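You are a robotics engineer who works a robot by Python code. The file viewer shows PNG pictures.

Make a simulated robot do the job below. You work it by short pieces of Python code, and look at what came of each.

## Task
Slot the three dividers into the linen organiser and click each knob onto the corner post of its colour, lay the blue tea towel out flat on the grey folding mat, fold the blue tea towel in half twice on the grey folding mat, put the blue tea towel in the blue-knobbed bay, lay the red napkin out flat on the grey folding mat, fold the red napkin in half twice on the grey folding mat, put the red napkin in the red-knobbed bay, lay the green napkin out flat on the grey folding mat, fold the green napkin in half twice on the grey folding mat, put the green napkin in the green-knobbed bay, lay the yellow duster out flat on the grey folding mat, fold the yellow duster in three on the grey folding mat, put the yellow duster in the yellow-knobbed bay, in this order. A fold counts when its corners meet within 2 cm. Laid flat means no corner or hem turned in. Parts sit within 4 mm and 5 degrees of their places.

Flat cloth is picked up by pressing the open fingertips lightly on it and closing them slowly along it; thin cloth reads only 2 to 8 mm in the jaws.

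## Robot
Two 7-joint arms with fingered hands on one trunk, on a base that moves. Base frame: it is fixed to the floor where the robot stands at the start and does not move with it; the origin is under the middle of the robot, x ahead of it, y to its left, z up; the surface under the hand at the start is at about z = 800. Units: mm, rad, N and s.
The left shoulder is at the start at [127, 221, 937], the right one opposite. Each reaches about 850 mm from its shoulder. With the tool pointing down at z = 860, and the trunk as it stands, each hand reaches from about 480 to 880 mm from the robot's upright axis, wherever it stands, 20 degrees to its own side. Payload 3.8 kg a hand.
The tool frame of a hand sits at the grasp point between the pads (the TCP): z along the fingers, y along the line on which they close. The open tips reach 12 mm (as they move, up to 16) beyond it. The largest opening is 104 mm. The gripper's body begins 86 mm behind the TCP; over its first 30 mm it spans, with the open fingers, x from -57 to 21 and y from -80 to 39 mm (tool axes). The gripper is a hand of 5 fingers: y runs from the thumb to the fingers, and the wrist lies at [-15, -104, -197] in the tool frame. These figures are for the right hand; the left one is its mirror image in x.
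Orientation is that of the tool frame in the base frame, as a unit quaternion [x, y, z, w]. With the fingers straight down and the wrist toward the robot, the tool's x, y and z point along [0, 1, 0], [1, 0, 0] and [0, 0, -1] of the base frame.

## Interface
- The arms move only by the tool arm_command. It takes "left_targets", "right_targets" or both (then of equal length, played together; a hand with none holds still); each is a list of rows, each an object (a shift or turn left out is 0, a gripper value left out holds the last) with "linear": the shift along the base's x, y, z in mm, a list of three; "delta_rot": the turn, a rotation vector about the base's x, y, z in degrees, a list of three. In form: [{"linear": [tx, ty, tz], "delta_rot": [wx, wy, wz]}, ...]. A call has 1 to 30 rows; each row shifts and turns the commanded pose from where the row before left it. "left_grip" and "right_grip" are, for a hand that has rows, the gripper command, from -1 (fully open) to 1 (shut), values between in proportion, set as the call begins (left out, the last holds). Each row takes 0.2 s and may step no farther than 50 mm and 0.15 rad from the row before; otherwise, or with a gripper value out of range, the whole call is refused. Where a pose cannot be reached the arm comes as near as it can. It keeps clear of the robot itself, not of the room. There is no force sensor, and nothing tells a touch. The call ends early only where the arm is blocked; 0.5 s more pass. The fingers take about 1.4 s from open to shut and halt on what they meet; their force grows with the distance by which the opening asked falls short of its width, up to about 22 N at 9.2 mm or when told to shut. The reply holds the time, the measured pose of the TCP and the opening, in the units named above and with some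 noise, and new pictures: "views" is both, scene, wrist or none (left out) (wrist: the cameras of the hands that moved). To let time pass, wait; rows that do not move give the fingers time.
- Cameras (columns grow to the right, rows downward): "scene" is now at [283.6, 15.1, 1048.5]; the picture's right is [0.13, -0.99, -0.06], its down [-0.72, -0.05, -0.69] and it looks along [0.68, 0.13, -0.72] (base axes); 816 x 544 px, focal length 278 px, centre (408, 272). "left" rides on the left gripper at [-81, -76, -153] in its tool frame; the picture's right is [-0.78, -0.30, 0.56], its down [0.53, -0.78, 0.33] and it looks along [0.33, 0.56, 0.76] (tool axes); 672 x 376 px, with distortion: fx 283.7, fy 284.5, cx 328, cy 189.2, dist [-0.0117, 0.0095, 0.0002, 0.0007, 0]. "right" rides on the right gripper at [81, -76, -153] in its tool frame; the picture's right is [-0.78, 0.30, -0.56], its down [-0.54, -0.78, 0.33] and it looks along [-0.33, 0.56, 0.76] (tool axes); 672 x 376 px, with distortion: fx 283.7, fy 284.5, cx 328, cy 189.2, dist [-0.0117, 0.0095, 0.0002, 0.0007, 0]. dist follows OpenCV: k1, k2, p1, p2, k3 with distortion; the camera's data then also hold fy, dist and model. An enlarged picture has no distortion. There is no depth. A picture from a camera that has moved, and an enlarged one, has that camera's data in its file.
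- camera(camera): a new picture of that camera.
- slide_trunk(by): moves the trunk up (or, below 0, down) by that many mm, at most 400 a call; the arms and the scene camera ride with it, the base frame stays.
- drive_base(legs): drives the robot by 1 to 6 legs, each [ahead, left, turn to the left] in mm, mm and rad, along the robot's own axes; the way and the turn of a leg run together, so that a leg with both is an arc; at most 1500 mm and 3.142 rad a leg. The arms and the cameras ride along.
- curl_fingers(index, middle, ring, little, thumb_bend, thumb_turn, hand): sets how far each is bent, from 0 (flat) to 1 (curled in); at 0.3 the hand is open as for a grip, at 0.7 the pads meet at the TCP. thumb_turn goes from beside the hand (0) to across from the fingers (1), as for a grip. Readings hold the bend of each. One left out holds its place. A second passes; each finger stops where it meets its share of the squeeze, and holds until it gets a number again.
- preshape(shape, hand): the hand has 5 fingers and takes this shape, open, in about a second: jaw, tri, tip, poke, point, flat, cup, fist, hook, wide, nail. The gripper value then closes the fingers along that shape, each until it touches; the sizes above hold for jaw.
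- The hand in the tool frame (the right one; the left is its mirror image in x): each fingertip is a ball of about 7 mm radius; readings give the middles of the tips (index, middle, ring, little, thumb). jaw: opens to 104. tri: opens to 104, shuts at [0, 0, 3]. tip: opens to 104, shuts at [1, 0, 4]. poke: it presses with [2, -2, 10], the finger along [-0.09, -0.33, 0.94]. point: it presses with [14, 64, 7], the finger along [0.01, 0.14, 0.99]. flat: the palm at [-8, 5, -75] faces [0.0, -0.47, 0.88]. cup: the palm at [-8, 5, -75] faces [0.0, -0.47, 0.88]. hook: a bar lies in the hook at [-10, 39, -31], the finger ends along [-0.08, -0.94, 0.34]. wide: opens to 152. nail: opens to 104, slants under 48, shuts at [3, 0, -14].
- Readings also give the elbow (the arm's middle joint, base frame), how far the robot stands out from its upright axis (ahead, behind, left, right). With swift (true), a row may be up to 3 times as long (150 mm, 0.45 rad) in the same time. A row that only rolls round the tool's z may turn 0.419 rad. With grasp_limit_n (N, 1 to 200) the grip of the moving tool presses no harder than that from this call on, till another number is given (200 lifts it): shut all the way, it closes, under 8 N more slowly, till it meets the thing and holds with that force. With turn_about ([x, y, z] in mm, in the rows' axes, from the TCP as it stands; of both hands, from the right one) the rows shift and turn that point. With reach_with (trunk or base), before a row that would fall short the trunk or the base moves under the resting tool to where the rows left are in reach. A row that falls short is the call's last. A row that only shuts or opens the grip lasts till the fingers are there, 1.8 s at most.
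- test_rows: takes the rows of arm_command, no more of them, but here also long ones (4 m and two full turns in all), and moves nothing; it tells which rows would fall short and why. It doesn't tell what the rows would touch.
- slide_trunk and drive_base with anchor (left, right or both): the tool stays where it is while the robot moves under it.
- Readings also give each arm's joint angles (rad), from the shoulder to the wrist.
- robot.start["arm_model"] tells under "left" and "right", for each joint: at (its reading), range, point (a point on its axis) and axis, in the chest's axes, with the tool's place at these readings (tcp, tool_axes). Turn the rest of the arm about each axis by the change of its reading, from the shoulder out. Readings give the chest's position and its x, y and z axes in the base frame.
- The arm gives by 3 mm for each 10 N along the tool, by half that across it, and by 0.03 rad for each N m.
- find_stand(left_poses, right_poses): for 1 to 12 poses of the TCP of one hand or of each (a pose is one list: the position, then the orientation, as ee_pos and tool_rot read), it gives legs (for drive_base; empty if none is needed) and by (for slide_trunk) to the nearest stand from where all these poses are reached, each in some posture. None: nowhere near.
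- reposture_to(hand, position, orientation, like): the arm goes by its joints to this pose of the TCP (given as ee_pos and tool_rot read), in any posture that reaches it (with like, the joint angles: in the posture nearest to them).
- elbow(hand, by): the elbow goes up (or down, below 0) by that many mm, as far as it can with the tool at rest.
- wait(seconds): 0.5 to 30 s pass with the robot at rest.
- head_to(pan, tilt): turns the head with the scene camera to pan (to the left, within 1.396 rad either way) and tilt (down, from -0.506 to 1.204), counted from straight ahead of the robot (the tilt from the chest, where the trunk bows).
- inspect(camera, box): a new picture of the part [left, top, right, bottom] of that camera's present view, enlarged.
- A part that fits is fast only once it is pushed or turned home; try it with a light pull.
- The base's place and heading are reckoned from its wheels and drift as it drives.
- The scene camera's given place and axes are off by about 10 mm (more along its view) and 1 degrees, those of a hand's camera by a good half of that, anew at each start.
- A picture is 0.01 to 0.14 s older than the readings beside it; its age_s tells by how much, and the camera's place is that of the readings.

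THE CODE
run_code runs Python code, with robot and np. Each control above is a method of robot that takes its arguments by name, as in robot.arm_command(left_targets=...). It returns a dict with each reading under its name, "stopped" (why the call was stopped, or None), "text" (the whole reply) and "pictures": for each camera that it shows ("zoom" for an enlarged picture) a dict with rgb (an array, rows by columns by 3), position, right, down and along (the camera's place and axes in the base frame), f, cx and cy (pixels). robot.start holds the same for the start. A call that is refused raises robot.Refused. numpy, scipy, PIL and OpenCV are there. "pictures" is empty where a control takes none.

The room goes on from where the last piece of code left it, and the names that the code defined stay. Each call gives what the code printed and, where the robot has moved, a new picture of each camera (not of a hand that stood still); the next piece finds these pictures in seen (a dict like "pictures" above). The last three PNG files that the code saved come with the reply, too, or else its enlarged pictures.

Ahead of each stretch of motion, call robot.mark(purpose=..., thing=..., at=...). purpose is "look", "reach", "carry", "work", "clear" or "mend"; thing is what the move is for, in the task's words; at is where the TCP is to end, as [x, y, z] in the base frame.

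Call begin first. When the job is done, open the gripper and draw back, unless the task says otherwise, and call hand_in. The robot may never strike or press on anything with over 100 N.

Request:
begin()

```text
The code runs in /workdir/runs/start0.
clock: 0.0
left_ee_pos: [429.8, 270.0, 1082.7]
left_tool_rot: [0.707, 0.707, 0.001, 0.0]
left_opening: 103.5
left_shape: jaw
left_bend: [0.3, 0.3, 0.3, 0.3, 0.3, 0.97]
left_fingertips: [[-6.8, 58.2, 3.5], [11.4, 59.2, 4.9], [28.0, 60.0, -0.3], [42.5, 57.1, -19.0], [-0.7, -58.8, 2.1]]
left_joint angles: [2.625, 1.161, -1.084, 1.934, 1.742, -2.011, 0.81]
left_elbow: [231.9, 480.0, 1029.8]
right_ee_pos: [537.7, -169.7, 1034.2]
right_tool_rot: [0.707, 0.707, 0.0, 0.0]
right_opening: 103.4
right_shape: jaw
right_bend: [0.3, 0.3, 0.3, 0.3, 0.3, 0.97]
right_fingertips: [[5.8, 57.3, 2.5], [-11.1, 58.8, 3.3], [-27.8, 58.7, 0.3], [-42.9, 57.2, -18.8], [0.6, -58.5, 1.9]]
right_joint angles: [2.204, 0.75, -0.876, 1.827, -1.805, 2.007, -2.229]
right_elbow: [349.3, -403.8, 1000.0]
trunk travel left (down, up): [-50.0, 406.0]
robot x, y, heading: [-1.3, 1.5, 0.001]
stands out: [613.0, 321.0, 552.0, 483.0]
chest position: [90.1, -0.2, 953.3]
chest axes: [[0.9097, 0.0, -0.4153], [0.0, 1.0, 0.0], [0.4153, 0.0, 0.9097]]
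head pan, tilt: [0.141, 0.38]
at 0 s; pictures: scene, right, left
```

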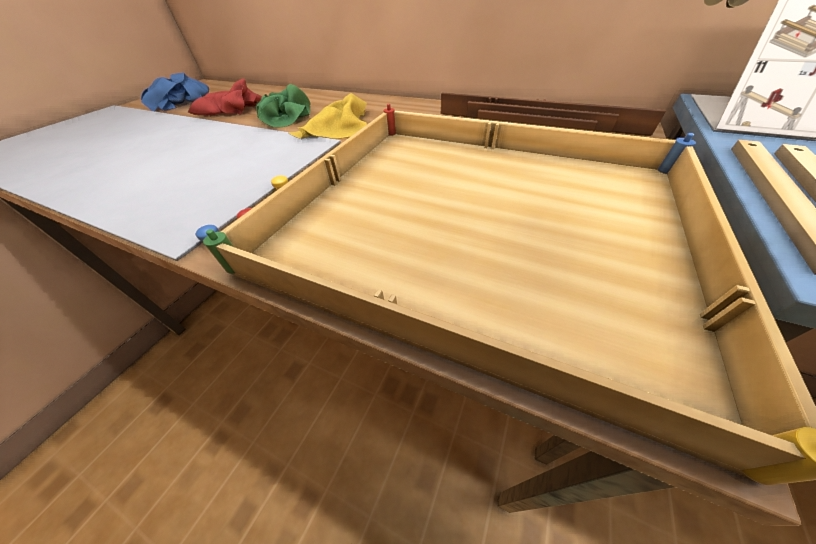

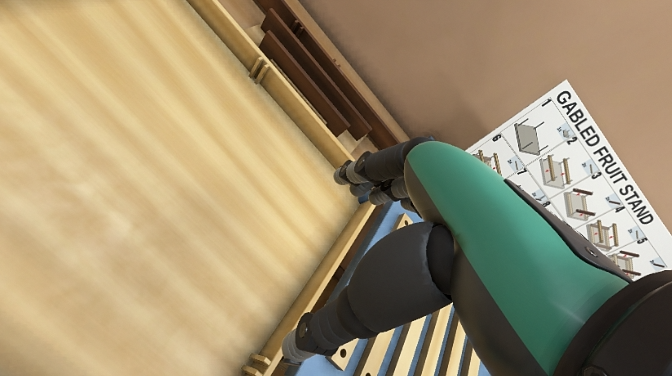

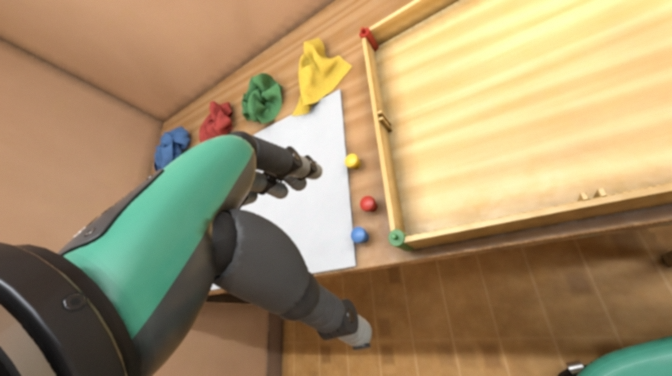

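```python
import numpy as np, cv2
from PIL import Image
s=robot.start
for k,v in s.items():
    if k not in('pictures','text'): print(k, v)
for k,p in s['pictures'].items():
    print(k,{a:(b if a!='rgb' else b.shape) for a,b in p.items()})
print([m for m in dir(robot) if not m.startswith('_')])
z1=robot.inspect(camera='scene',box=[400,60,740,200])
z2=robot.inspect(camera='scene',box=[130,50,430,290])
```

```text
stopped None
clock 0.0
left_ee_pos [429.8, 270.0, 1082.7]
left_tool_rot [0.707, 0.707, 0.001, 0.0]
left_opening 103.5
left_shape jaw
left_bend [0.3, 0.3, 0.3, 0.3, 0.3, 0.97]
left_fingertips [[-6.8, 58.2, 3.5], [11.4, 59.2, 4.9], [28.0, 60.0, -0.3], [42.5, 57.1, -19.0], [-0.7, -58.8, 2.1]]
left_joint angles [2.625, 1.161, -1.084, 1.934, 1.742, -2.011, 0.81]
left_elbow [231.9, 480.0, 1029.8]
right_ee_pos [537.7, -169.7, 1034.2]
right_tool_rot [0.707, 0.707, 0.0, 0.0]
right_opening 103.4
right_shape jaw
right_bend [0.3, 0.3, 0.3, 0.3, 0.3, 0.97]
right_fingertips [[5.8, 57.3, 2.5], [-11.1, 58.8, 3.3], [-27.8, 58.7, 0.3], [-42.9, 57.2, -18.8], [0.6, -58.5, 1.9]]
right_joint angles [2.204, 0.75, -0.876, 1.827, -1.805, 2.007, -2.229]
right_elbow [349.3, -403.8, 1000.0]
trunk travel left (down, up) [-50.0, 406.0]
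robot x, y, heading [-1.3, 1.5, 0.001]
stands out [613.0, 321.0, 552.0, 483.0]
chest position [90.1, -0.2, 953.3]
chest axes [[0.9097, 0.0, -0.4153], [0.0, 1.0, 0.0], [0.4153, 0.0, 0.9097]]
head pan, tilt [0.141, 0.38]
arm_model {'left': {'at': [2.62585, 1.16082, -1.08437, 1.9347, 1.74131, -2.0101, 0.81001], 'range': [[-1.15192, 2.96706], [-0.40143, 2.56563], [-2.56563, 2.56563], [0.03491, 2.51327], [-2.86234, 2.86234], [-2.00713, 2.00713], [-3.00197, 3.00197]], 'point': [[39.6, 152.0, 0.1], [39.6, 221.1, 0.1], [56.8, 301.4, 30.5], [96.7, 478.5, 129.1], [94.0, 431.3, 227.4], [77.0, 285.1, 394.9], [125.3, 285.1, 368.7]], 'axis': [[0.0, -1.0, 0.0], [-0.8701, 0.0, 0.4929], [-0.1965, -0.9171, -0.3468], [0.9805, -0.1863, -0.0627], [0.0765, 0.6557, -0.7511], [-0.3448, -0.6895, -0.637], [-0.8793, -0.0003, 0.4763]], 'slides': [False, False, False, False, False, False, False], 'tcp': [253.9, 270.1, 258.9], 'tool_axes': [[-0.0003, 1.0, 0.0001], [0.9095, 0.0002, 0.4156], [0.4156, 0.0002, -0.9095]]}, 'right': {'at': [2.20487, 0.74997, -0.87703, 1.82684, -1.80554, 2.00765, -2.22896], 'range': [[-1.15192, 2.96706], [-0.40143, 2.56563], [-2.56563, 2.56563], [0.03491, 2.51327], [-2.86234, 2.86234], [-2.00713, 2.00713], [-3.00197, 3.00197]], 'point': [[39.6, -152.1, 0.1], [39.6, -221.1, 0.1], [91.2, -280.8, 38.1], [212.9, -403.5, 151.2], [218.8, -343.6, 242.1], [194.8, -183.7, 395.7], [243.1, -183.7, 369.5]], 'axis': [[0.0, -1.0, 0.0], [0.5928, 0.0, -0.8054], [0.5893, -0.6816, 0.4337], [-0.8067, -0.468, 0.3608], [-0.1077, 0.7169, 0.6888], [-0.3775, 0.6115, -0.6954], [0.8789, 0.0002, -0.4769]], 'slides': [False, False, False, False, False, False, False], 'tcp': [371.7, -168.7, 259.6], 'tool_axes': [[-0.0002, 1.0, -0.0001], [0.9099, 0.0003, 0.4149], [0.4149, 0.0, -0.9099]]}}
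scene {'position': array([ 283.6,   15.1, 1048.5]), 'right': array([ 0.1279, -0.9901, -0.0583]), 'down': array([-0.7201, -0.0522, -0.6919]), 'along': array([ 0.682 ,  0.1305, -0.7197]), 'f': 277.7, 'cx': 408.0, 'cy': 272.0, 'age_s': 0.033, 'rgb': (544, 816, 3)}
right {'position': array([ 460.8,  -86.3, 1187.6]), 'right': array([ 0.296 , -0.7764,  0.5565]), 'down': array([-0.7777, -0.534 , -0.3314]), 'along': array([ 0.5545, -0.3347, -0.762 ]), 'f': 283.7, 'cx': 328.0, 'cy': 189.2, 'fy': 284.5, 'dist': array([-0.0117,  0.0095,  0.0002,  0.0007,  0.    ]), 'model': 'radial', 'age_s': 0.048, 'rgb': (376, 672, 3)}
left {'position': array([ 352.4,  189. , 1235.3]), 'right': array([-0.2945, -0.7772, -0.5561]), 'down': array([-0.7777,  0.533 , -0.3331]), 'along': array([ 0.5553,  0.3344, -0.7614]), 'f': 283.7, 'cx': 328.0, 'cy': 189.2, 'fy': 284.5, 'dist': array([-0.0117,  0.0095,  0.0002,  0.0007,  0.    ]), 'model': 'radial', 'age_s': 0.043, 'rgb': (376, 672, 3)}
['Refused', 'start']
at 0 s; pictures: 002_zoom.png, 003_zoom.png
```

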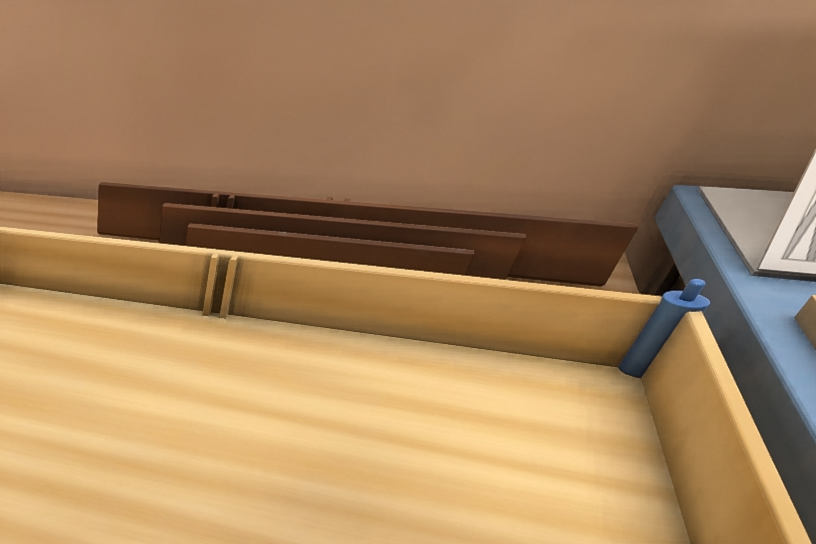

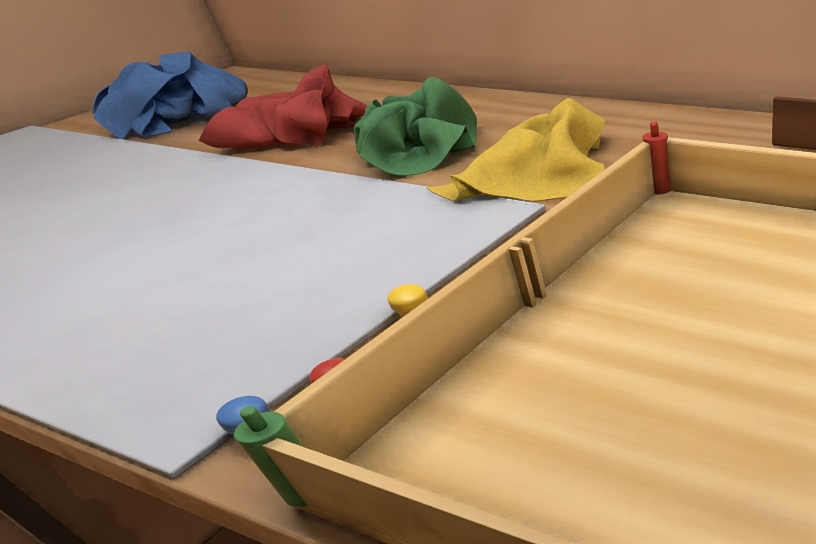

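```python
from scipy.spatial.transform import Rotation as Rot
def ray(p,u,v):
    if 'dist' in p and p.get('dist') is not None:
        K=np.array([[p['f'],0,p['cx']],[0,p.get('fy',p['f']),p['cy']],[0,0,1.]])
        x,y=cv2.undistortPoints(np.array([[[u,v]]],float),K,np.array(p['dist'],float))[0,0]
    else:
        x=(u-p['cx'])/p['f']; y=(v-p['cy'])/p.get('fy',p['f'])
    d=np.array(p['along'])+x*np.array(p['right'])+y*np.array(p['down'])
    return np.array(p['position'],float), d/np.linalg.norm(d)
def onz(p,u,v,z):
    o,d=ray(p,u,v); return o+d*(z-o[2])/d[2]
def proj(p,P):
    P=np.atleast_2d(np.array(P,float))-np.array(p['position'])
    c=np.stack([P@np.array(p['right']),P@np.array(p['down']),P@np.array(p['along'])],1)
    x=c[:,0]/c[:,2]; y=c[:,1]/c[:,2]
    if 'dist' in p and p.get('dist') is not None:
        k1,k2,p1,p2,k3=p['dist']; r2=x*x+y*y; s=1+k1*r2+k2*r2*r2+k3*r2**3
        x,y=x*s+2*p1*x*y+p2*(r2+2*x*x), y*s+p1*(r2+2*y*y)+2*p2*x*y
    return np.stack([p['cx']+p['f']*x,p['cy']+p.get('fy',p['f'])*y],1)
def tri(obs):
    A=np.zeros((3,3));b=np.zeros(3);rs=[]
    for p,u,v in obs:
        o,d=ray(p,u,v);M=np.eye(3)-np.outer(d,d);A+=M;b+=M@o;rs.append((o,M))
    X=np.linalg.solve(A,b)
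    return X,[round(float(np.linalg.norm(M@(X-o))),1) for o,M in rs]
np.set_printoptions(precision=1,suppress=True,linewidth=160)
P0=s['pictures']
Z1=z1['pictures']['zoom'];Z2=z2['pictures']['zoom']
print({a:b for a,b in Z1.items() if a!='rgb'})
z3=robot.inspect(camera='left',box=[270,10,470,270]); Z3=z3['pictures']['zoom']
z4=robot.inspect(camera='right',box=[200,0,440,220]); Z4=z4['pictures']['zoom']
print(Z3['rgb'].shape,Z4['rgb'].shape)
```

```text
{'position': array([ 283.6,   15.1, 1048.5]), 'right': array([ 0.1, -1. , -0.1]), 'down': array([-0.7, -0.1, -0.7]), 'along': array([ 0.7,  0.1, -0.7]), 'f': 666.6, 'cx': 19.2, 'cy': 612.8, 'age_s': 0.033}
(378, 672, 3) (378, 672, 3)
at 0 s; pictures: 004_zoom.png, 005_zoom.png
```

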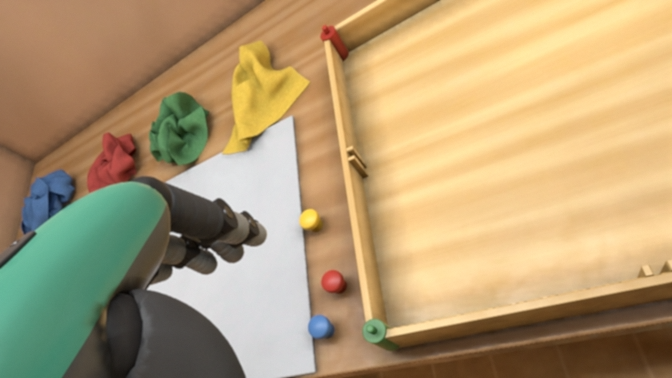

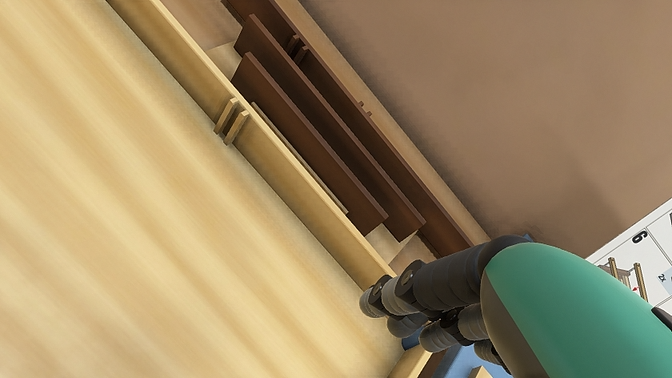

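```python
def zoom(cam,box,name=None):
    r=robot.inspect(camera=cam,box=[int(b) for b in box]); p=r['pictures']['zoom']
    if name: Image.fromarray(p['rgb']).save(name)
    return p
A=zoom('scene',[170,160,330,280]);B=zoom('left',[330,140,450,260]);C=zoom('scene',[680,380,816,544])
```

```text
at 0 s; pictures: 006_zoom.png, 007_zoom.png, 008_zoom.png
```

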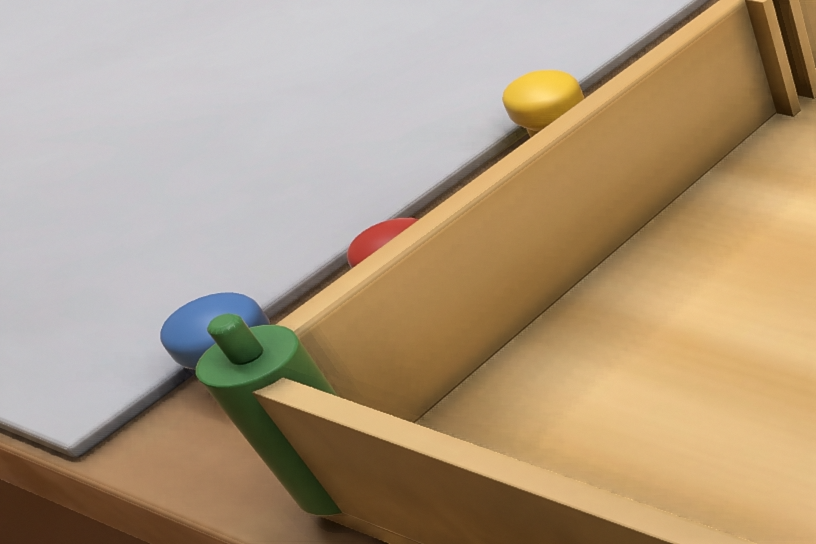

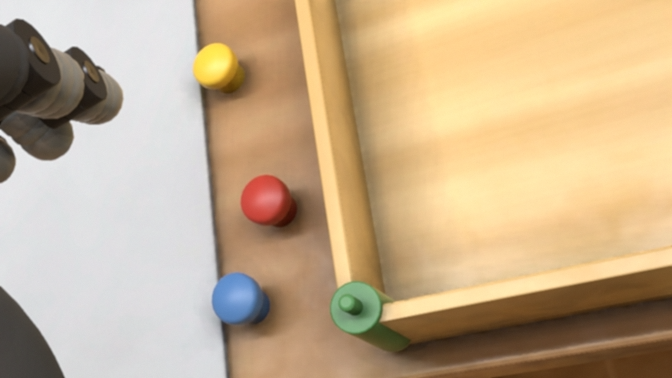

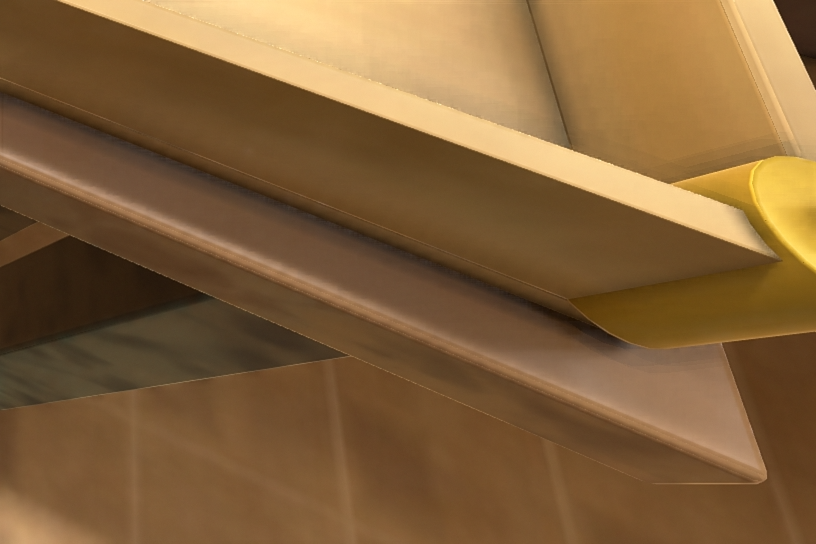

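```python
print('green pin top',tri([(A,226,322),(B,346,303)]))
print('red pin top',tri([(Z2,654,124),(Z3,324,29)]))
print('blue knob',tri([(A,213,325),(B,237,298)]))
print('yellow knob',tri([(A,543,96),(B,215,64)]))
print('mat near right corner',tri([(A,72,450),(Z3,314,372)]))
print('mat far right corner',tri([(Z2,545,205),(Z3,293,116)]))
for n,(u,v) in dict(mat_nr=(177,259),mat_fr=(339,140),mat_fl=(117,106),tab_nr=(800,525),tab_fl=(203,79),tab_n=(0,198),tab_n2=(400,357)).items():
    print(n,onz(P0['scene'],u,v,800))
for n,(p,u,v) in dict(blue=(Z1,697,282),green=(A,226,322),red=(Z2,654,124)).items():
    print(n,[onz(p,u,v,z) for z in (870,880)])
print('short top L',tri([(Z1,189,225),(Z4,246,53)]))
print('short top R',tri([(Z1,474,251),(Z4,387,216)]))
print('mid top L',tri([(Z1,163,204),(Z4,251,14)]))
print('mid top R',tri([(Z1,526,235),(Z4,425,222)]))
```

```text
green pin top (array([496.4, 281.1, 868.2]), [5.3, 5.3])
red pin top (array([894.8, 149.9, 878.4]), [8.3, 8.3])
blue knob (array([542.6, 342.5, 828.6]), [5.4, 5.4])
yellow knob (array([675.9, 298.1, 831.3]), [5.8, 5.8])
mat near right corner (array([506.6, 377.6, 808.6]), [5.5, 5.5])
mat far right corner (array([862.2, 253.5, 823.2]), [7.8, 7.8])
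mat_nr [520.6 387.2 800. ]
mat_fr [939.  280.1 800. ]
mat_fl [1276.  1231.4  800. ]
tab_nr [ 319.4 -213.   800. ]
tab_fl [1664.5 1154.4  800. ]
tab_n [662.7 898.8 800. ]
tab_n2 [406.   53.3 800. ]
blue [array([ 762.8, -333.3,  870. ]), array([ 735.9, -313.8,  880. ])]
green [array([499.6, 276.8, 870. ]), array([487.5, 262.1, 880. ])]
red [array([944.7, 153.3, 870. ]), array([907.7, 145.5, 880. ])]
short top L (array([872.1, -30.4, 877.1]), [2.1, 2.1])
short top R (array([ 829.6, -224.5,  868.7]), [3.3, 3.3])
mid top L (array([919.8, -11.5, 879.2]), [1.8, 1.8])
mid top R (array([ 860.9, -269. ,  868.6]), [3.6, 3.6])
at 0 s; pictures: none, as the robot has not moved
```

```python
import time
AM=s['arm_model']
def fk(side,q):
    m=AM[side]; R=np.eye(3); t=np.zeros(3); pts=[];axs=[]
    for i in range(7):
        a=np.array(m['axis'][i]);a=a/np.linalg.norm(a);p=np.array(m['point'][i])
        pts.append(R@p+t);axs.append(R@a)
        Ri=Rot.from_rotvec(a*(q[i]-m['at'][i])).as_matrix()
        t=t+R@(p-Ri@p);R=R@Ri
    T=np.array(m['tool_axes']).T
    return R@np.array(m['tcp'])+t,R@T,np.array(pts),np.array(axs)
ch=np.array(s['chest position']);CA=np.array(s['chest axes']).T
for side in('left','right'):
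    p,R,pts,ax=fk(side,s[side+'_joint angles'])
    print(side,CA@p+ch,'\n',np.round(CA@R,2).tolist(),'\n',(CA@pts.T).T+ch)
q0=[0.707,0.707,0,0]
for x in (400,450,900,950,1000):
    try:
        r=robot.find_stand(right_poses=[[x,-150,850]+q0]); print(x,r['text'] if isinstance(r,dict) else r)
    except Exception as e: print(x,e)
r=robot.test_rows(right_targets=[{'linear':[400,0,-180]}]);print(r)
```

```text
left [ 428.5  270.1 1083.2] 
 [[-0.0, 1.0, -0.0], [1.0, 0.0, -0.0], [-0.0, -0.0, -1.0]] 
 [[ 126.2  151.8  936.9]
 [ 126.2  220.9  936.9]
 [ 154.4  301.2  957.4]
 [ 231.7  478.3 1030.5]
 [ 270.2  431.2 1121. ]
 [ 324.4  285.2 1280.6]
 [ 357.4  285.2 1236.6]]
right [ 536.  -168.7 1035.1] 
 [[-0.0, 1.0, -0.0], [1.0, 0.0, 0.0], [0.0, -0.0, -1.0]] 
 [[ 126.2 -152.3  936.9]
 [ 126.2 -221.3  936.9]
 [ 188.9 -281.   950. ]
 [ 346.6 -403.7 1002.3]
 [ 389.7 -343.9 1082.5]
 [ 431.6 -184.1 1232.3]
 [ 464.7 -184.  1188.4]]
400 legs: [[-75.0, 0.0, 0.0]]
by: 0.0
450 legs: []
by: 0.0
900 legs: [[150.0, 75.0, 0.0], [0.0, 0.0, 0.262]]
by: 0.0
950 legs: [[300.0, 150.0, 0.0]]
by: 100.0
1000 legs: [[300.0, 225.0, 0.0], [0.0, 0.0, 0.262]]
by: 100.0
{'stopped': None, 'text': 'right hand would fall short: row 1 (row 1: joint 7 at its end (1 is at the shoulder); short by 113.0 mm and 0.0 rad; no clear posture reaches the last pose from here; it does with the base 200.0 mm ahead and 0.0 to the left; with reach_with the robot looks for a place from which the rows are in reach)\nright fingertips at the last pose, as now bent (base frame): [[995.0, -163.0, 852.0], [996.0, -180.0, 851.0], [996.0, -197.0, 855.0], [994.0, -212.0, 874.0], [878.0, -169.0, 853.0]]', 'right hand would fall short': 'row 1 (row 1: joint 7 at its end (1 is at the shoulder); short by 113.0 mm and 0.0 rad; no clear posture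 reaches the last pose from here; it does with the base 200.0 mm ahead and 0.0 to the left; with reach_with the robot looks for a place from which the rows are in reach)', 'right fingertips at the last pose, as now bent (base frame)': [[995.0, -163.0, 852.0], [996.0, -180.0, 851.0], [996.0, -197.0, 855.0], [994.0, -212.0, 874.0], [878.0, -169.0, 853.0]], 'pictures': {}}
at 0 s; pictures: scene
```

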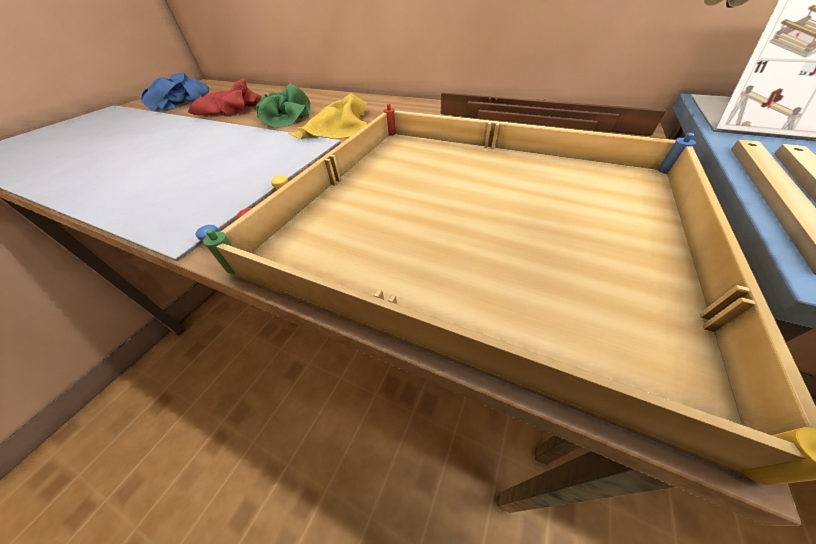

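```python
LOG=[]
def show(r,keys=('stopped','clock','left_ee_pos','left_tool_rot','left_opening','right_ee_pos','right_tool_rot','right_opening','robot x, y, heading')):
    print({k:r.get(k) for k in keys})
robot.mark(purpose='look',thing='linen organiser, dividers and knobs',at=[538,-170,1280])
r=robot.slide_trunk(by=250); print(r['text'])
r=robot.head_to(pan=0.1,tilt=0.7); print(r['text']); S1=r['pictures']['scene']
```

```text
clock: 3.7
left_ee_pos: [431.1, 270.8, 1330.8]
left_tool_rot: [0.708, 0.706, -0.003, -0.001]
left_opening: 103.5
left_shape: jaw
left_bend: [0.3, 0.3, 0.3, 0.3, 0.3, 0.97]
left_fingertips: [[-6.8, 58.2, 3.5], [11.4, 59.2, 4.9], [28.0, 60.0, -0.3], [42.5, 57.1, -19.0], [-0.7, -58.8, 2.1]]
left_joint angles: [1.765, 0.976, -0.744, 1.819, 1.377, -2.005, 0.682]
left_elbow: [203.1, 452.2, 1271.7]
right_ee_pos: [537.7, -167.3, 1282.8]
right_tool_rot: [0.707, 0.707, -0.002, -0.001]
right_opening: 103.6
right_shape: jaw
right_bend: [0.3, 0.3, 0.3, 0.3, 0.3, 0.97]
right_fingertips: [[5.8, 57.3, 2.5], [-11.1, 58.8, 3.3], [-27.8, 58.7, 0.3], [-42.9, 57.2, -18.8], [0.6, -58.5, 1.9]]
right_joint angles: [1.866, 0.709, -1.124, 1.58, -1.883, 1.735, -2.367]
right_elbow: [260.3, -392.0, 1295.0]
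trunk travel left (down, up): [-300.0, 156.0]
robot x, y, heading: [-1.2, 1.5, 0.001]
stands out: [614.0, 321.0, 531.0, 468.0]
chest position: [-9.7, 1.4, 1229.9]
chest axes: [[0.9978, 0.0, -0.0659], [0.0, 1.0, -0.0001], [0.0659, 0.0001, 0.9978]]
head pan, tilt: [0.141, 0.38]
clock: 5.0
left_ee_pos: [430.3, 270.9, 1332.0]
left_tool_rot: [0.708, 0.706, -0.002, 0.0]
left_opening: 103.5
left_shape: jaw
left_bend: [0.3, 0.3, 0.3, 0.3, 0.3, 0.97]
left_fingertips: [[-6.8, 58.2, 3.5], [11.4, 59.2, 4.9], [28.0, 60.0, -0.3], [42.5, 57.1, -19.0], [-0.7, -58.8, 2.1]]
left_joint angles: [1.768, 0.976, -0.744, 1.817, 1.377, -2.005, 0.682]
left_elbow: [203.1, 452.2, 1271.7]
right_ee_pos: [536.2, -169.6, 1284.0]
right_tool_rot: [0.707, 0.707, -0.001, -0.001]
right_opening: 103.6
right_shape: jaw
right_bend: [0.3, 0.3, 0.3, 0.3, 0.3, 0.97]
right_fingertips: [[5.8, 57.3, 2.5], [-11.1, 58.8, 3.3], [-27.8, 58.7, 0.3], [-42.9, 57.2, -18.8], [0.6, -58.5, 1.9]]
right_joint angles: [1.868, 0.71, -1.122, 1.583, -1.883, 1.737, -2.367]
right_elbow: [255.4, -390.7, 1292.9]
trunk travel left (down, up): [-300.0, 156.0]
robot x, y, heading: [-1.3, 1.5, 0.001]
stands out: [613.0, 321.0, 531.0, 469.0]
chest position: [-10.9, -0.5, 1229.0]
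chest axes: [[0.9979, 0.0, -0.0654], [0.0, 1.0, 0.0], [0.0654, 0.0, 0.9979]]
head pan, tilt: [0.098, 0.7]
at 5 s; pictures: scene, right, left
```

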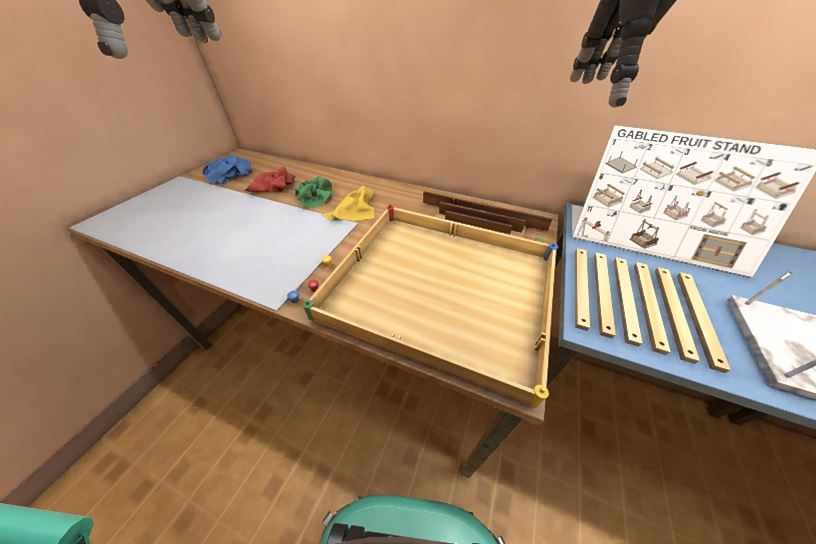

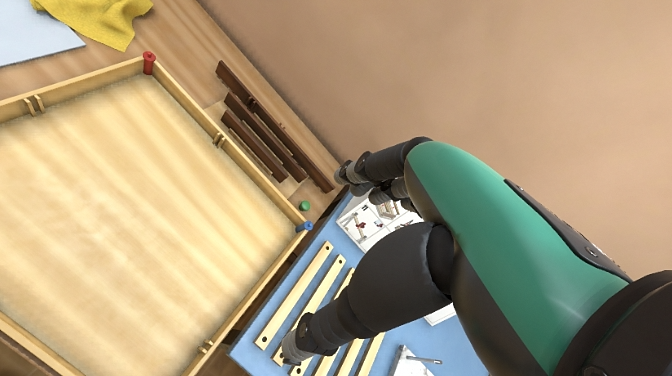

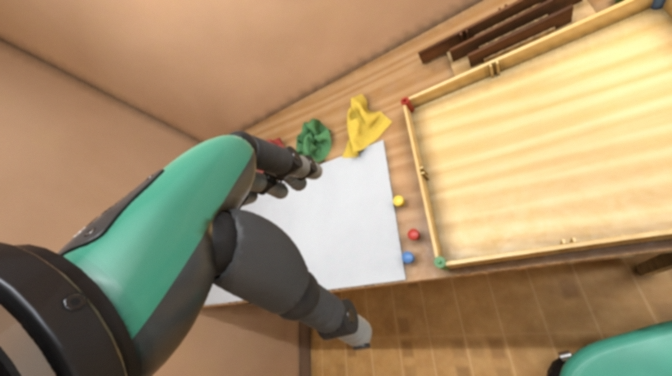

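```python
R1=r
H1={k:seen[k] for k in seen}
a1=zoom('scene',[410,170,575,280]);b1=zoom('right',[190,40,380,250]);c1=zoom('left',[400,0,672,150])
```

```text
at 5 s; pictures: 019_zoom.png, 020_zoom.png, 021_zoom.png
```

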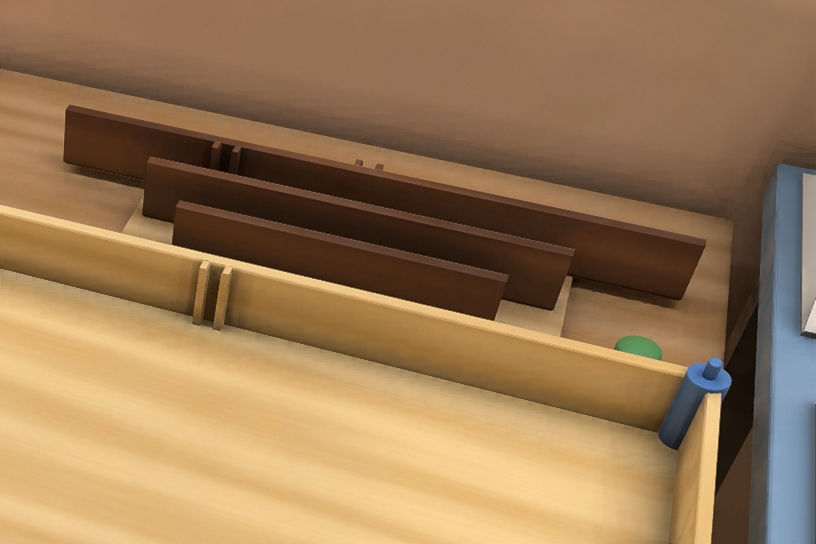

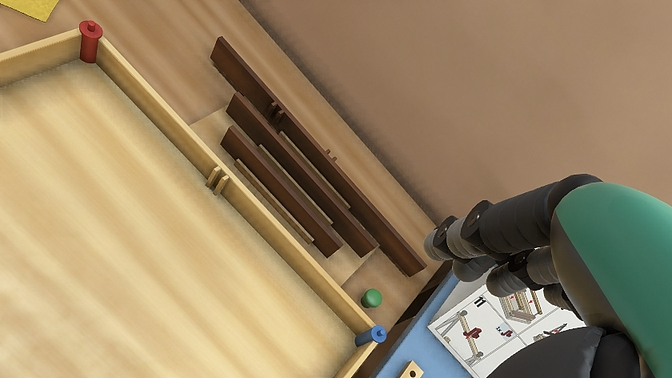

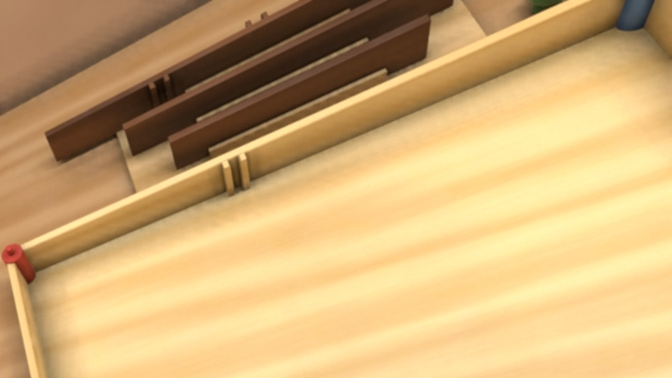

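```python
from PIL import ImageDraw
for cam in('scene','right'):
    ps=[robot.camera(camera=cam) for i in range(4)]
    print(list(ps[0].keys()))
    for p in ps:
        p=p['pictures'][cam]; print(cam,p['position'],np.round(p['along'],4).tolist(),np.round(p['right'],4).tolist())
def crop(cam,u,v,half=20,mag=6):
    W,H=(816,544) if cam=='scene' else (672,376)
    w,h=W/mag,H/mag
    l=min(max(u-w/2,0),W-w);t=min(max(v-h/2,0),H-h)
    return zoom(cam,[round(l),round(t),round(l+w),round(t+h)])
def montage(items,name,size=200,cols=5,up=1):
    # items: (label,pic,(u,v)); returns list of (pic,u0,v0,x0,y0)
    rows=(len(items)+cols-1)//cols;S=size*up
    im=Image.new('RGB',(cols*S,rows*S));d=ImageDraw.Draw(im);meta=[]
    for i,(lab,p,(u,v)) in enumerate(items):
        u0=int(round(u-size/2));v0=int(round(v-size/2));x0=(i%cols)*S;y0=(i//cols)*S
        im.paste(Image.fromarray(p['rgb']).crop((u0,v0,u0+size,v0+size)).resize((S,S),Image.BICUBIC),(x0,y0))
        d.rectangle([x0,y0,x0+S,y0+S],outline=(255,255,255));d.text((x0+3,y0+3),str(lab),fill=(255,0,255));meta.append((p,u0,v0,x0,y0))
    im.save(name)
    def click(x,y):
        i=int(y//S)*cols+int(x//S);p,u0,v0,x0,y0=meta[i]
        return (p,u0+(x-x0+.5)/up-.5,v0+(y-y0+.5)/up-.5)
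    return click
def zitem(lab,cam,u,v,base):
    p=crop(cam,u,v);o,d=ray(base,u,v);return (lab,p,proj(p,o+d*500)[0])
sc=dict(g=(308,302),r=(391,207),b=(554,245),y=(543,391),mnr=(277,309),mfr=(356,223),mnl=(70,229),mfl=(181,177),tnr=(543,421),gl=(359,248),gr=(542,339),gn=(397,336),gf=(453,225),thR=(618,98),thL=(116,48))
ckS=montage([zitem(k,'scene',*uv,H1['scene']) for k,uv in sc.items()],'m_s.png',size=110,up=2)
rc=dict(r=(149,56),b=(307,225),mfr=(85,44),gl=(33,100),gr=(206,346),gf=(220,137),LL=(222,62),LR=(332,188),thumb=(293,347),idx=(343,174))
ckR=montage([zitem(k,'right',*uv,H1['right']) for k,uv in rc.items()],'m_r.png',size=110,up=2)
lc=dict(g=(439,262),r=(405,101),mnr=(405,279),mfr=(383,141),gl=(423,172),gn=(567,240),gf=(494,65),LL=(421,54),thumb=(360,335),idx=(312,170))
ckL=montage([zitem(k,'left',*uv,H1['left']) for k,uv in lc.items()],'m_l.png',size=110,up=2)
```

```text
['stopped', 'text', 'taken', 'pictures']
scene [ 123.7    9.6 1355.3] [0.7179, 0.075, -0.6921] [0.0978, -0.9952, -0.0064]
scene [ 123.7    9.6 1355.3] [0.7179, 0.075, -0.6921] [0.0978, -0.9952, -0.0064]
scene [ 123.7    9.6 1355.3] [0.7179, 0.075, -0.6921] [0.0978, -0.9952, -0.0064]
scene [ 123.7    9.6 1355.3] [0.7179, 0.075, -0.6921] [0.0978, -0.9952, -0.0064]
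['stopped', 'text', 'taken', 'pictures']
right [ 459.7  -86.3 1437.8] [0.556, -0.3334, -0.7614] [0.298, -0.7752, 0.557]
right [ 459.7  -86.3 1437.8] [0.556, -0.3334, -0.7614] [0.298, -0.7752, 0.557]
right [ 459.7  -86.3 1437.8] [0.556, -0.3334, -0.7614] [0.298, -0.7752, 0.557]
right [ 459.7  -86.3 1437.8] [0.556, -0.3334, -0.7614] [0.298, -0.7752, 0.557]
at 5 s; pictures: m_s.png, m_r.png, m_l.png
```

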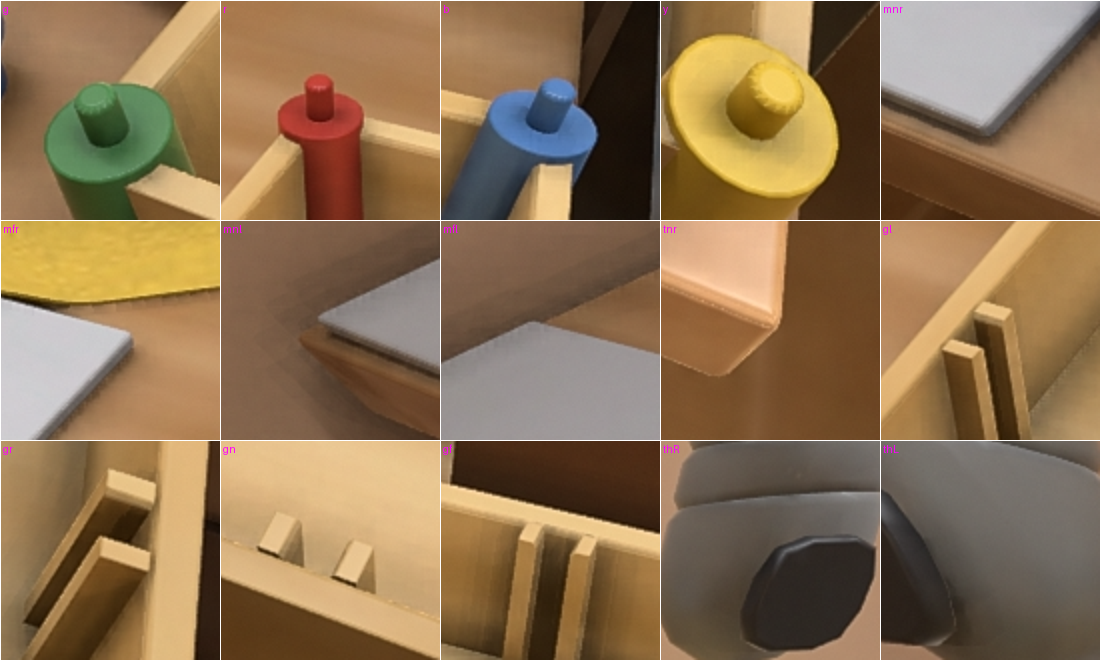

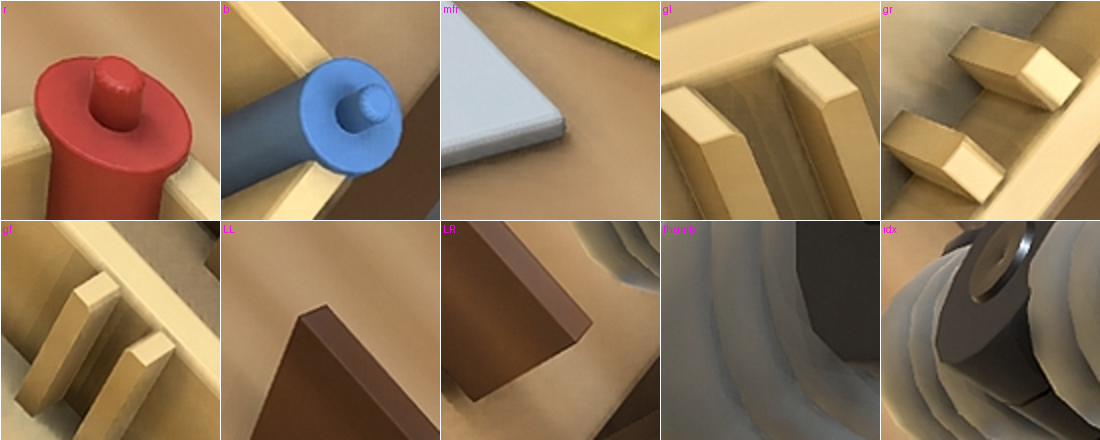

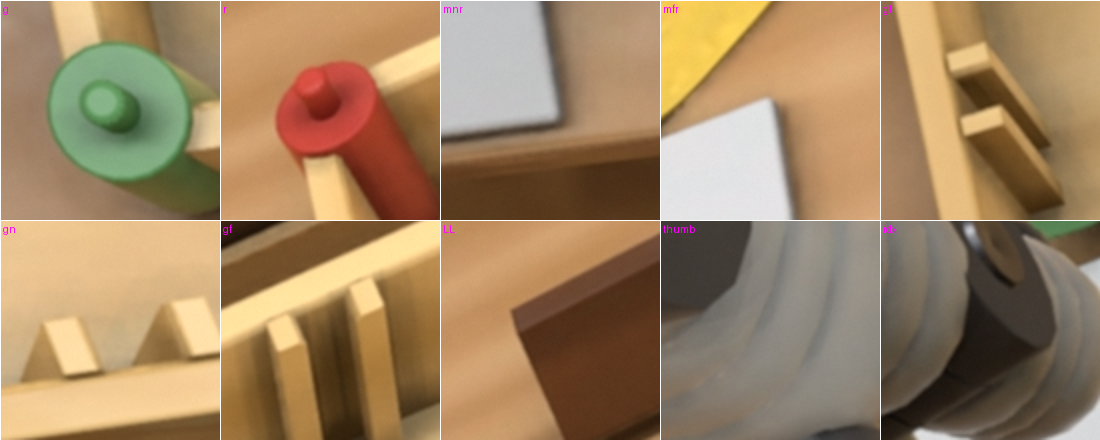

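```python
from scipy.optimize import least_squares
OBS=[] # (cam,stand,name,pic,u,v)
def add(cam,st,ck,d):
    for k,xy in d.items():
        p,u,v=ck(*xy) if callable(ck) else (ck,)+tuple(xy)
        OBS.append((cam,st,k,{a:b for a,b in p.items() if a!='rgb'},u,v))
add('scene',0,ckS,dict(g=(96,96),r=(319,80),b=(557,89),y=(774,87),mnr=(988,128),mfr=(131,337),mnl=(319,317),mfl=(535,322),gln=(963,350),glf=(993,313),grf=(131,488),grn=(125,555),gnl=(279,533),gnr=(354,561),gfl=(531,535),gfr=(583,548)))
add('right',0,ckR,dict(r=(119,73),b=(373,103),mfr=(563,119),gln=(692,115),glf=(819,73),grf=(1049,78),grn=(972,173),gfl=(96,291),gfr=(150,350),LL=(313,311),LR=(584,332)))
add('left',0,ckL,dict(g=(101,101),r=(312,79),mnr=(558,120),mfr=(771,100),glf=(968,61),gln=(983,122),gnl=(71,347),gnr=(192,327),gfl=(286,333),gfr=(366,297),LL=(515,322)))
add('scene',0,a1,dict(LL=(68,107),LR=(705,241)))
add('scene',0,A,dict(g=(225,323),mnr=(71,450)));add('left',0,B,dict(g=(346,303)))
add('scene',0,Z1,dict(b=(697,282),LL=(99,184),LR=(638,226),gfl=(214,256),gfr=(234,258)));add('scene',0,Z2,dict(r=(654,124),mfr=(545,205),gln=(516,249),glf=(527,239)));add('left',0,Z3,dict(r=(324,29),mfr=(293,116)))
add('right',0,Z4,dict(gfl=(233,101),gfr=(245,114)))
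CAL={c:np.zeros(6) for c in('scene','left','right')}
def corr(p,c,T=None):
    # c: camera-frame offset (mm) and rotvec (mrad); T: stand correction (dx,dy,dth mrad)
    M=np.stack([p['right'],p['down'],p['along']],1).astype(float)
    U,_,Vt=np.linalg.svd(M);M=U@Vt
    pos=np.array(p['position'])+M@c[:3];M=M@Rot.from_rotvec(c[3:]/1000).as_matrix()
    if T is not None:
        Rz=Rot.from_rotvec([0,0,T[2]/1000]).as_matrix();pos=Rz@pos+np.array([T[0],T[1],0]);M=Rz@M
    q=dict(p);q.update(position=pos,right=M[:,0],down=M[:,1],along=M[:,2]);return q
GROUPS=[['g','r','b','y'],['mnr','mfr','mnl','mfl'],['gln','glf','grf','grn','gnl','gnr','gfl','gfr'],['LL','LR']]
PTS={}
def bundle(verbose=True):
    names=sorted({o[2] for o in OBS});stands=sorted({o[1] for o in OBS}-{0})
    cams=['scene','left','right']
    X0=[]
    for n in names:
        ob=[o for o in OBS if o[2]==n]
        X0.append(PTS[n] if n in PTS else (tri([(o[3],o[4],o[5]) for o in ob])[0] if len(ob)>1 else onz(ob[0][3],ob[0][4],ob[0][5],830)))
    x0=np.concatenate([np.concatenate([CAL[c] for c in cams]),np.zeros(3*len(stands)),np.ravel(X0)])
    def unpack(x):
        c={k:x[6*i:6*i+6] for i,k in enumerate(cams)};T={k:x[18+3*i:21+3*i] for i,k in enumerate(stands)};T[0]=None
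        return c,T,dict(zip(names,x[18+3*len(stands):].reshape(-1,3)))
    def res(x,only=False):
        c,T,X=unpack(x);out=[]
        for cam,st,n,p,u,v in OBS:
            q=corr(p,c[cam],T[st]);e=(proj(q,X[n])[0]-[u,v])/p['f']*((X[n]-q['position'])@q['along']);out+=list(e/0.7)
        if only: return np.array(out).reshape(-1,2)*.7
        for k in cams:
            f=1 if k=='scene' else .6
            out+=list(c[k]/(f*np.array([7,7,12,12,12,12])))
        for k in stands: out+=list(T[k]/np.array([20,20,20]))
        for g in GROUPS:
            z=np.array([X[n][2] for n in g if n in X]);out+=list((z-z.mean())/.3)
        return np.array(out)
    sol=least_squares(res,x0,loss='soft_l1');c,T,X=unpack(sol.x)
    CAL.update(c);PTS.update(X)
    e=res(sol.x,True);sd=np.sqrt(np.diag(np.linalg.inv(sol.jac.T@sol.jac)))
    if verbose:
        print('rms',np.sqrt((e**2).mean()));print(c,T);print('sd',sd[:18])
        for o,ee in zip(OBS,e):
            if np.linalg.norm(ee)>1.5: print('  big',o[:3],ee)
    return T
bundle()
for k,v in PTS.items():print(k,v)
```

```text
rms 0.3358414886578031
{'scene': array([ -3.7,  -0.6,  -6.3, -26.2,   1.6, -10.8]), 'left': array([ 3.7, -1.5, -6. , -4.5, -4.6, -9.3]), 'right': array([-0.5, -2.3,  2.8, -6.2,  9.8,  6.6])} {0: None}
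sd [3.6 3.4 4.8 1.4 2.1 3.2 4.  3.1 4.8 2.6 2.8 3.4 3.3 3.8 5.  3.5 2.7 3.6]
  big ('left', 0, 'r') [ 0.6 -1.5]
LL [1032.2   50.6  851. ]
LR [ 906.5 -369.7  851. ]
b [ 763.9 -333.8  864.7]
g [490.7 281.9 864.7]
gfl [845.6 -48.  851.1]
gfr [841.5 -62.  851.1]
glf [706.8 212.3 851.2]
gln [692.6 216.3 851.1]
gnl [432.4  76.9 851.1]
gnr [428.4  63.3 851.1]
grf [ 468.  -240.6  851.1]
grn [ 454.  -236.4  851.1]
mfl [1134.3 1096.1  803.4]
mfr [880.4 263.3 803.4]
mnl [ 752.6 1212.8  803.4]
mnr [499.3 378.7 803.3]
r [911.6 154.5 864.6]
y [ 342.1 -206.1  864.7]
at 5 s; pictures: none, as the robot has not moved
```

```python
TH=np.radians(-16.9)
RT=Rot.from_rotvec([0,0,TH]).as_matrix()   # table->base
def toT(P): return np.array(P)@RT
def toB(P): return np.array(P)@RT.T
for k,v in PTS.items():print(k,toT(v))
def cz(cam,box,name=None): return corr(zoom(cam,box,name),CAL[cam])
d1=cz('scene',[415,180,505,240]);d2=cz('scene',[480,195,570,255]);d3=cz('right',[200,70,330,190])
```

```text
LL [972.9 348.5 851. ]
LR [974.9 -90.2 851. ]
b [827.9 -97.3 864.7]
g [387.5 412.4 864.7]
gfl [823.  199.9 851.1]
gfr [823.2 185.3 851.1]
glf [614.5 408.6 851.2]
gln [599.8 408.4 851.1]
gnl [391.3 199.3 851.1]
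gnr [391.5 185.1 851.1]
grf [517.7 -94.2 851.1]
grn [503.1 -94.2 851.1]
mfl [ 766.7 1378.5  803.4]
mfr [765.8 507.9 803.4]
mnl [ 367.5 1379.2  803.4]
mnr [367.6 507.5 803.3]
r [827.3 412.8 864.6]
y [387.3 -97.8 864.7]
at 5 s; pictures: 065_zoom.png, 066_zoom.png, 067_zoom.png
```

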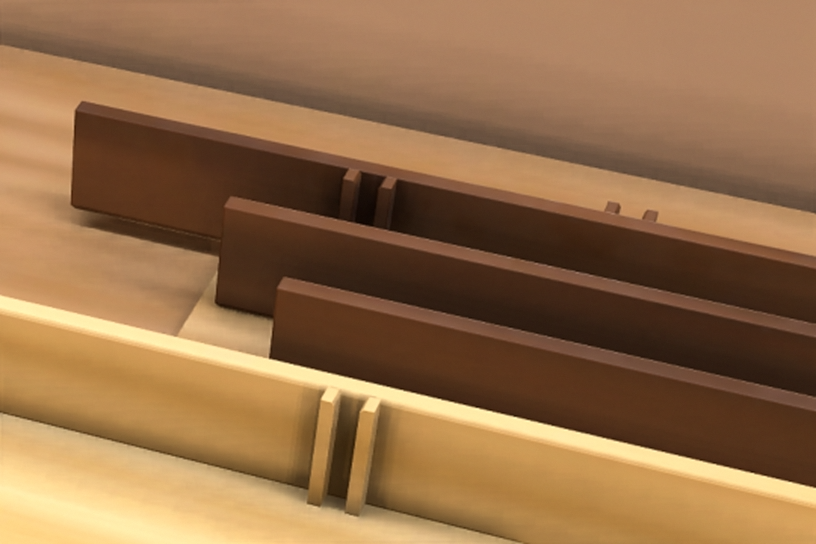

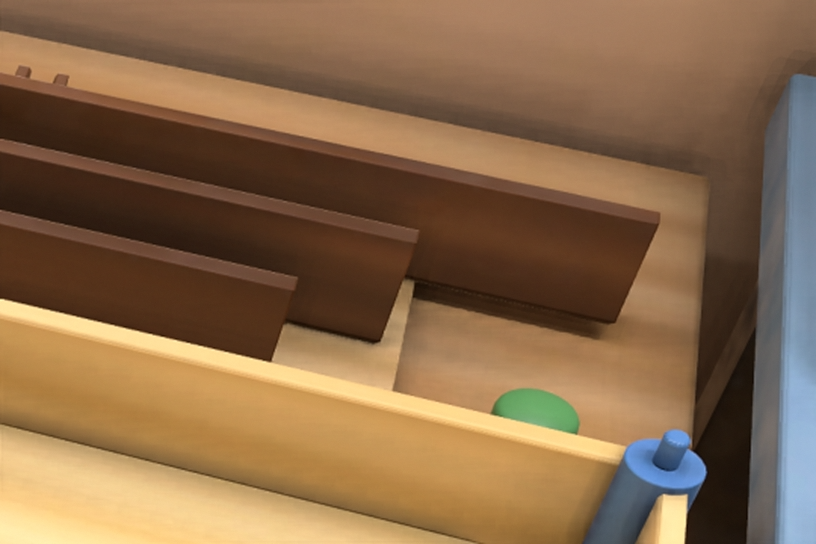

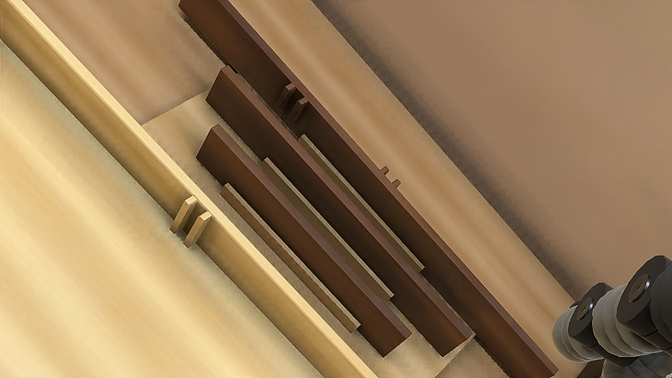

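```python
def T3(*obs):
    X,e=tri(obs);return toT(X),e
def Tz(p,u,v,z): return toT(onz(p,u,v,z))
print('mid L',T3((d1,232,202),(d3,224,68)),'mid R',T3((d2,418,236),(d3,470,335)))
print('short L',T3((d1,284,283),(d3,215,127)),'short R',T3((d2,297,283),(d3,408,335)))
print('long front ribs',T3((d1,352,175),(d3,290,87)),T3((d1,389,183),(d3,303,101)))
print('long back ribs',Tz(d1,612,206,849),Tz(d1,651,215,849),Tz(d3,385,170,849),Tz(d3,397,183,849))
print('long L front/back',Tz(d1,77,109,851),Tz(d1,80,101,851),' R',Tz(d2,657,221,851),Tz(d2,660,212,851))
print('mid thick',Tz(d2,417,242,851),Tz(d2,419,231,851))
def onu(p,u,v,U):
    o,d=ray(p,u,v);o=toT(o);d=toT(d);return o+d*(U-o[0])/d[0]
def onv(p,u,v,V):
    o,d=ray(p,u,v);o=toT(o);d=toT(d);return o+d*(V-o[1])/d[1]
print('long bottom',onu(d1,72,206,970),onu(d2,614,321,971))
print('table far right',Tz(d2,708,177,800),Tz(d1,0,45,800))
print('rib bottom',onu(d1,313,505,817),'floor',onu(d1,100,436,824))
print('green knob',T3((d2,536,410),(corr(b1,CAL['right']),372,298)))
sc1=corr(H1['scene'],CAL['scene'])
print('table corners',Tz(sc1,543,421,800),Tz(sc1,69,231,800),Tz(sc1,239,149,800))
print('floor-wall',Tz(sc1,0,500,0),Tz(sc1,195,340,0),'feet',Tz(sc1,207,348,0),Tz(sc1,466,474,0),Tz(sc1,555,355,0))
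print('base front',[Tz(sc1,400,496,z) for z in (200,400,600,900,1100)])
print('poster',Tz(sc1,573,238,800),Tz(sc1,752,276,800))
e1=cz('scene',[270,240,350,320]); e2=cz('right',[275,180,335,240]);e3=cz('left',[380,185,460,275])
```

```text
mid L (array([925.6, 269.5, 853.2]), [0.7, 0.7]) mid R (array([932.3, -13.3, 849. ]), [0.3, 0.3])
short L (array([882. , 235.1, 852.2]), [0.4, 0.4]) short R (array([883.7,  22.2, 851.4]), [0.7, 0.7])
long front ribs (array([964.1, 233.3, 851.8]), [0.2, 0.2]) (array([965. , 218.8, 851.2]), [0.2, 0.2])
long back ribs [986.  136.9 849. ] [985.4 122.  849. ] [983.8 136.5 849. ] [984.2 122.  849. ]
long L front/back [970.7 348.1 851. ] [977.  349.2 851. ]  R [971.5 -89.6 851. ] [977.7 -90.3 851. ]
mid thick [925.3 -13.4 851. ] [932.4 -13.3 851. ]
long bottom [970.  348.1 807.6] [971.  -90.  808.1]
table far right [1097.6 -120.3  800. ] [1096.6  430.5  800. ]
rib bottom [817.  199.1 808.4] floor [824.  282.1 809.7]
green knob (array([877.6, -63.8, 827.8]), [0.2, 0.2])
table corners [ 361.1 -120.5  800. ] [ 358.9 1367.2  800. ] [1091.3 1382.7  800. ]
floor-wall [-373.7 1518.2    0. ] [ 402.8 1446.5    0. ] feet [ 393.2 1343.5    0. ] [393.  -89.5   0. ] [1084.7 -394.9    0. ]
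base front [array([210. , 114.4, 200. ]), array([192.8, 102.8, 400. ]), array([175.6,  91.2, 600. ]), array([149.8,  73.7, 900. ]), array([ 132.7,   62.1, 1100. ])]
poster [ 972.8 -170.   800. ] [ 984.7 -634.3  800. ]
at 5 s; pictures: 068_zoom.png, 069_zoom.png, 070_zoom.png
```

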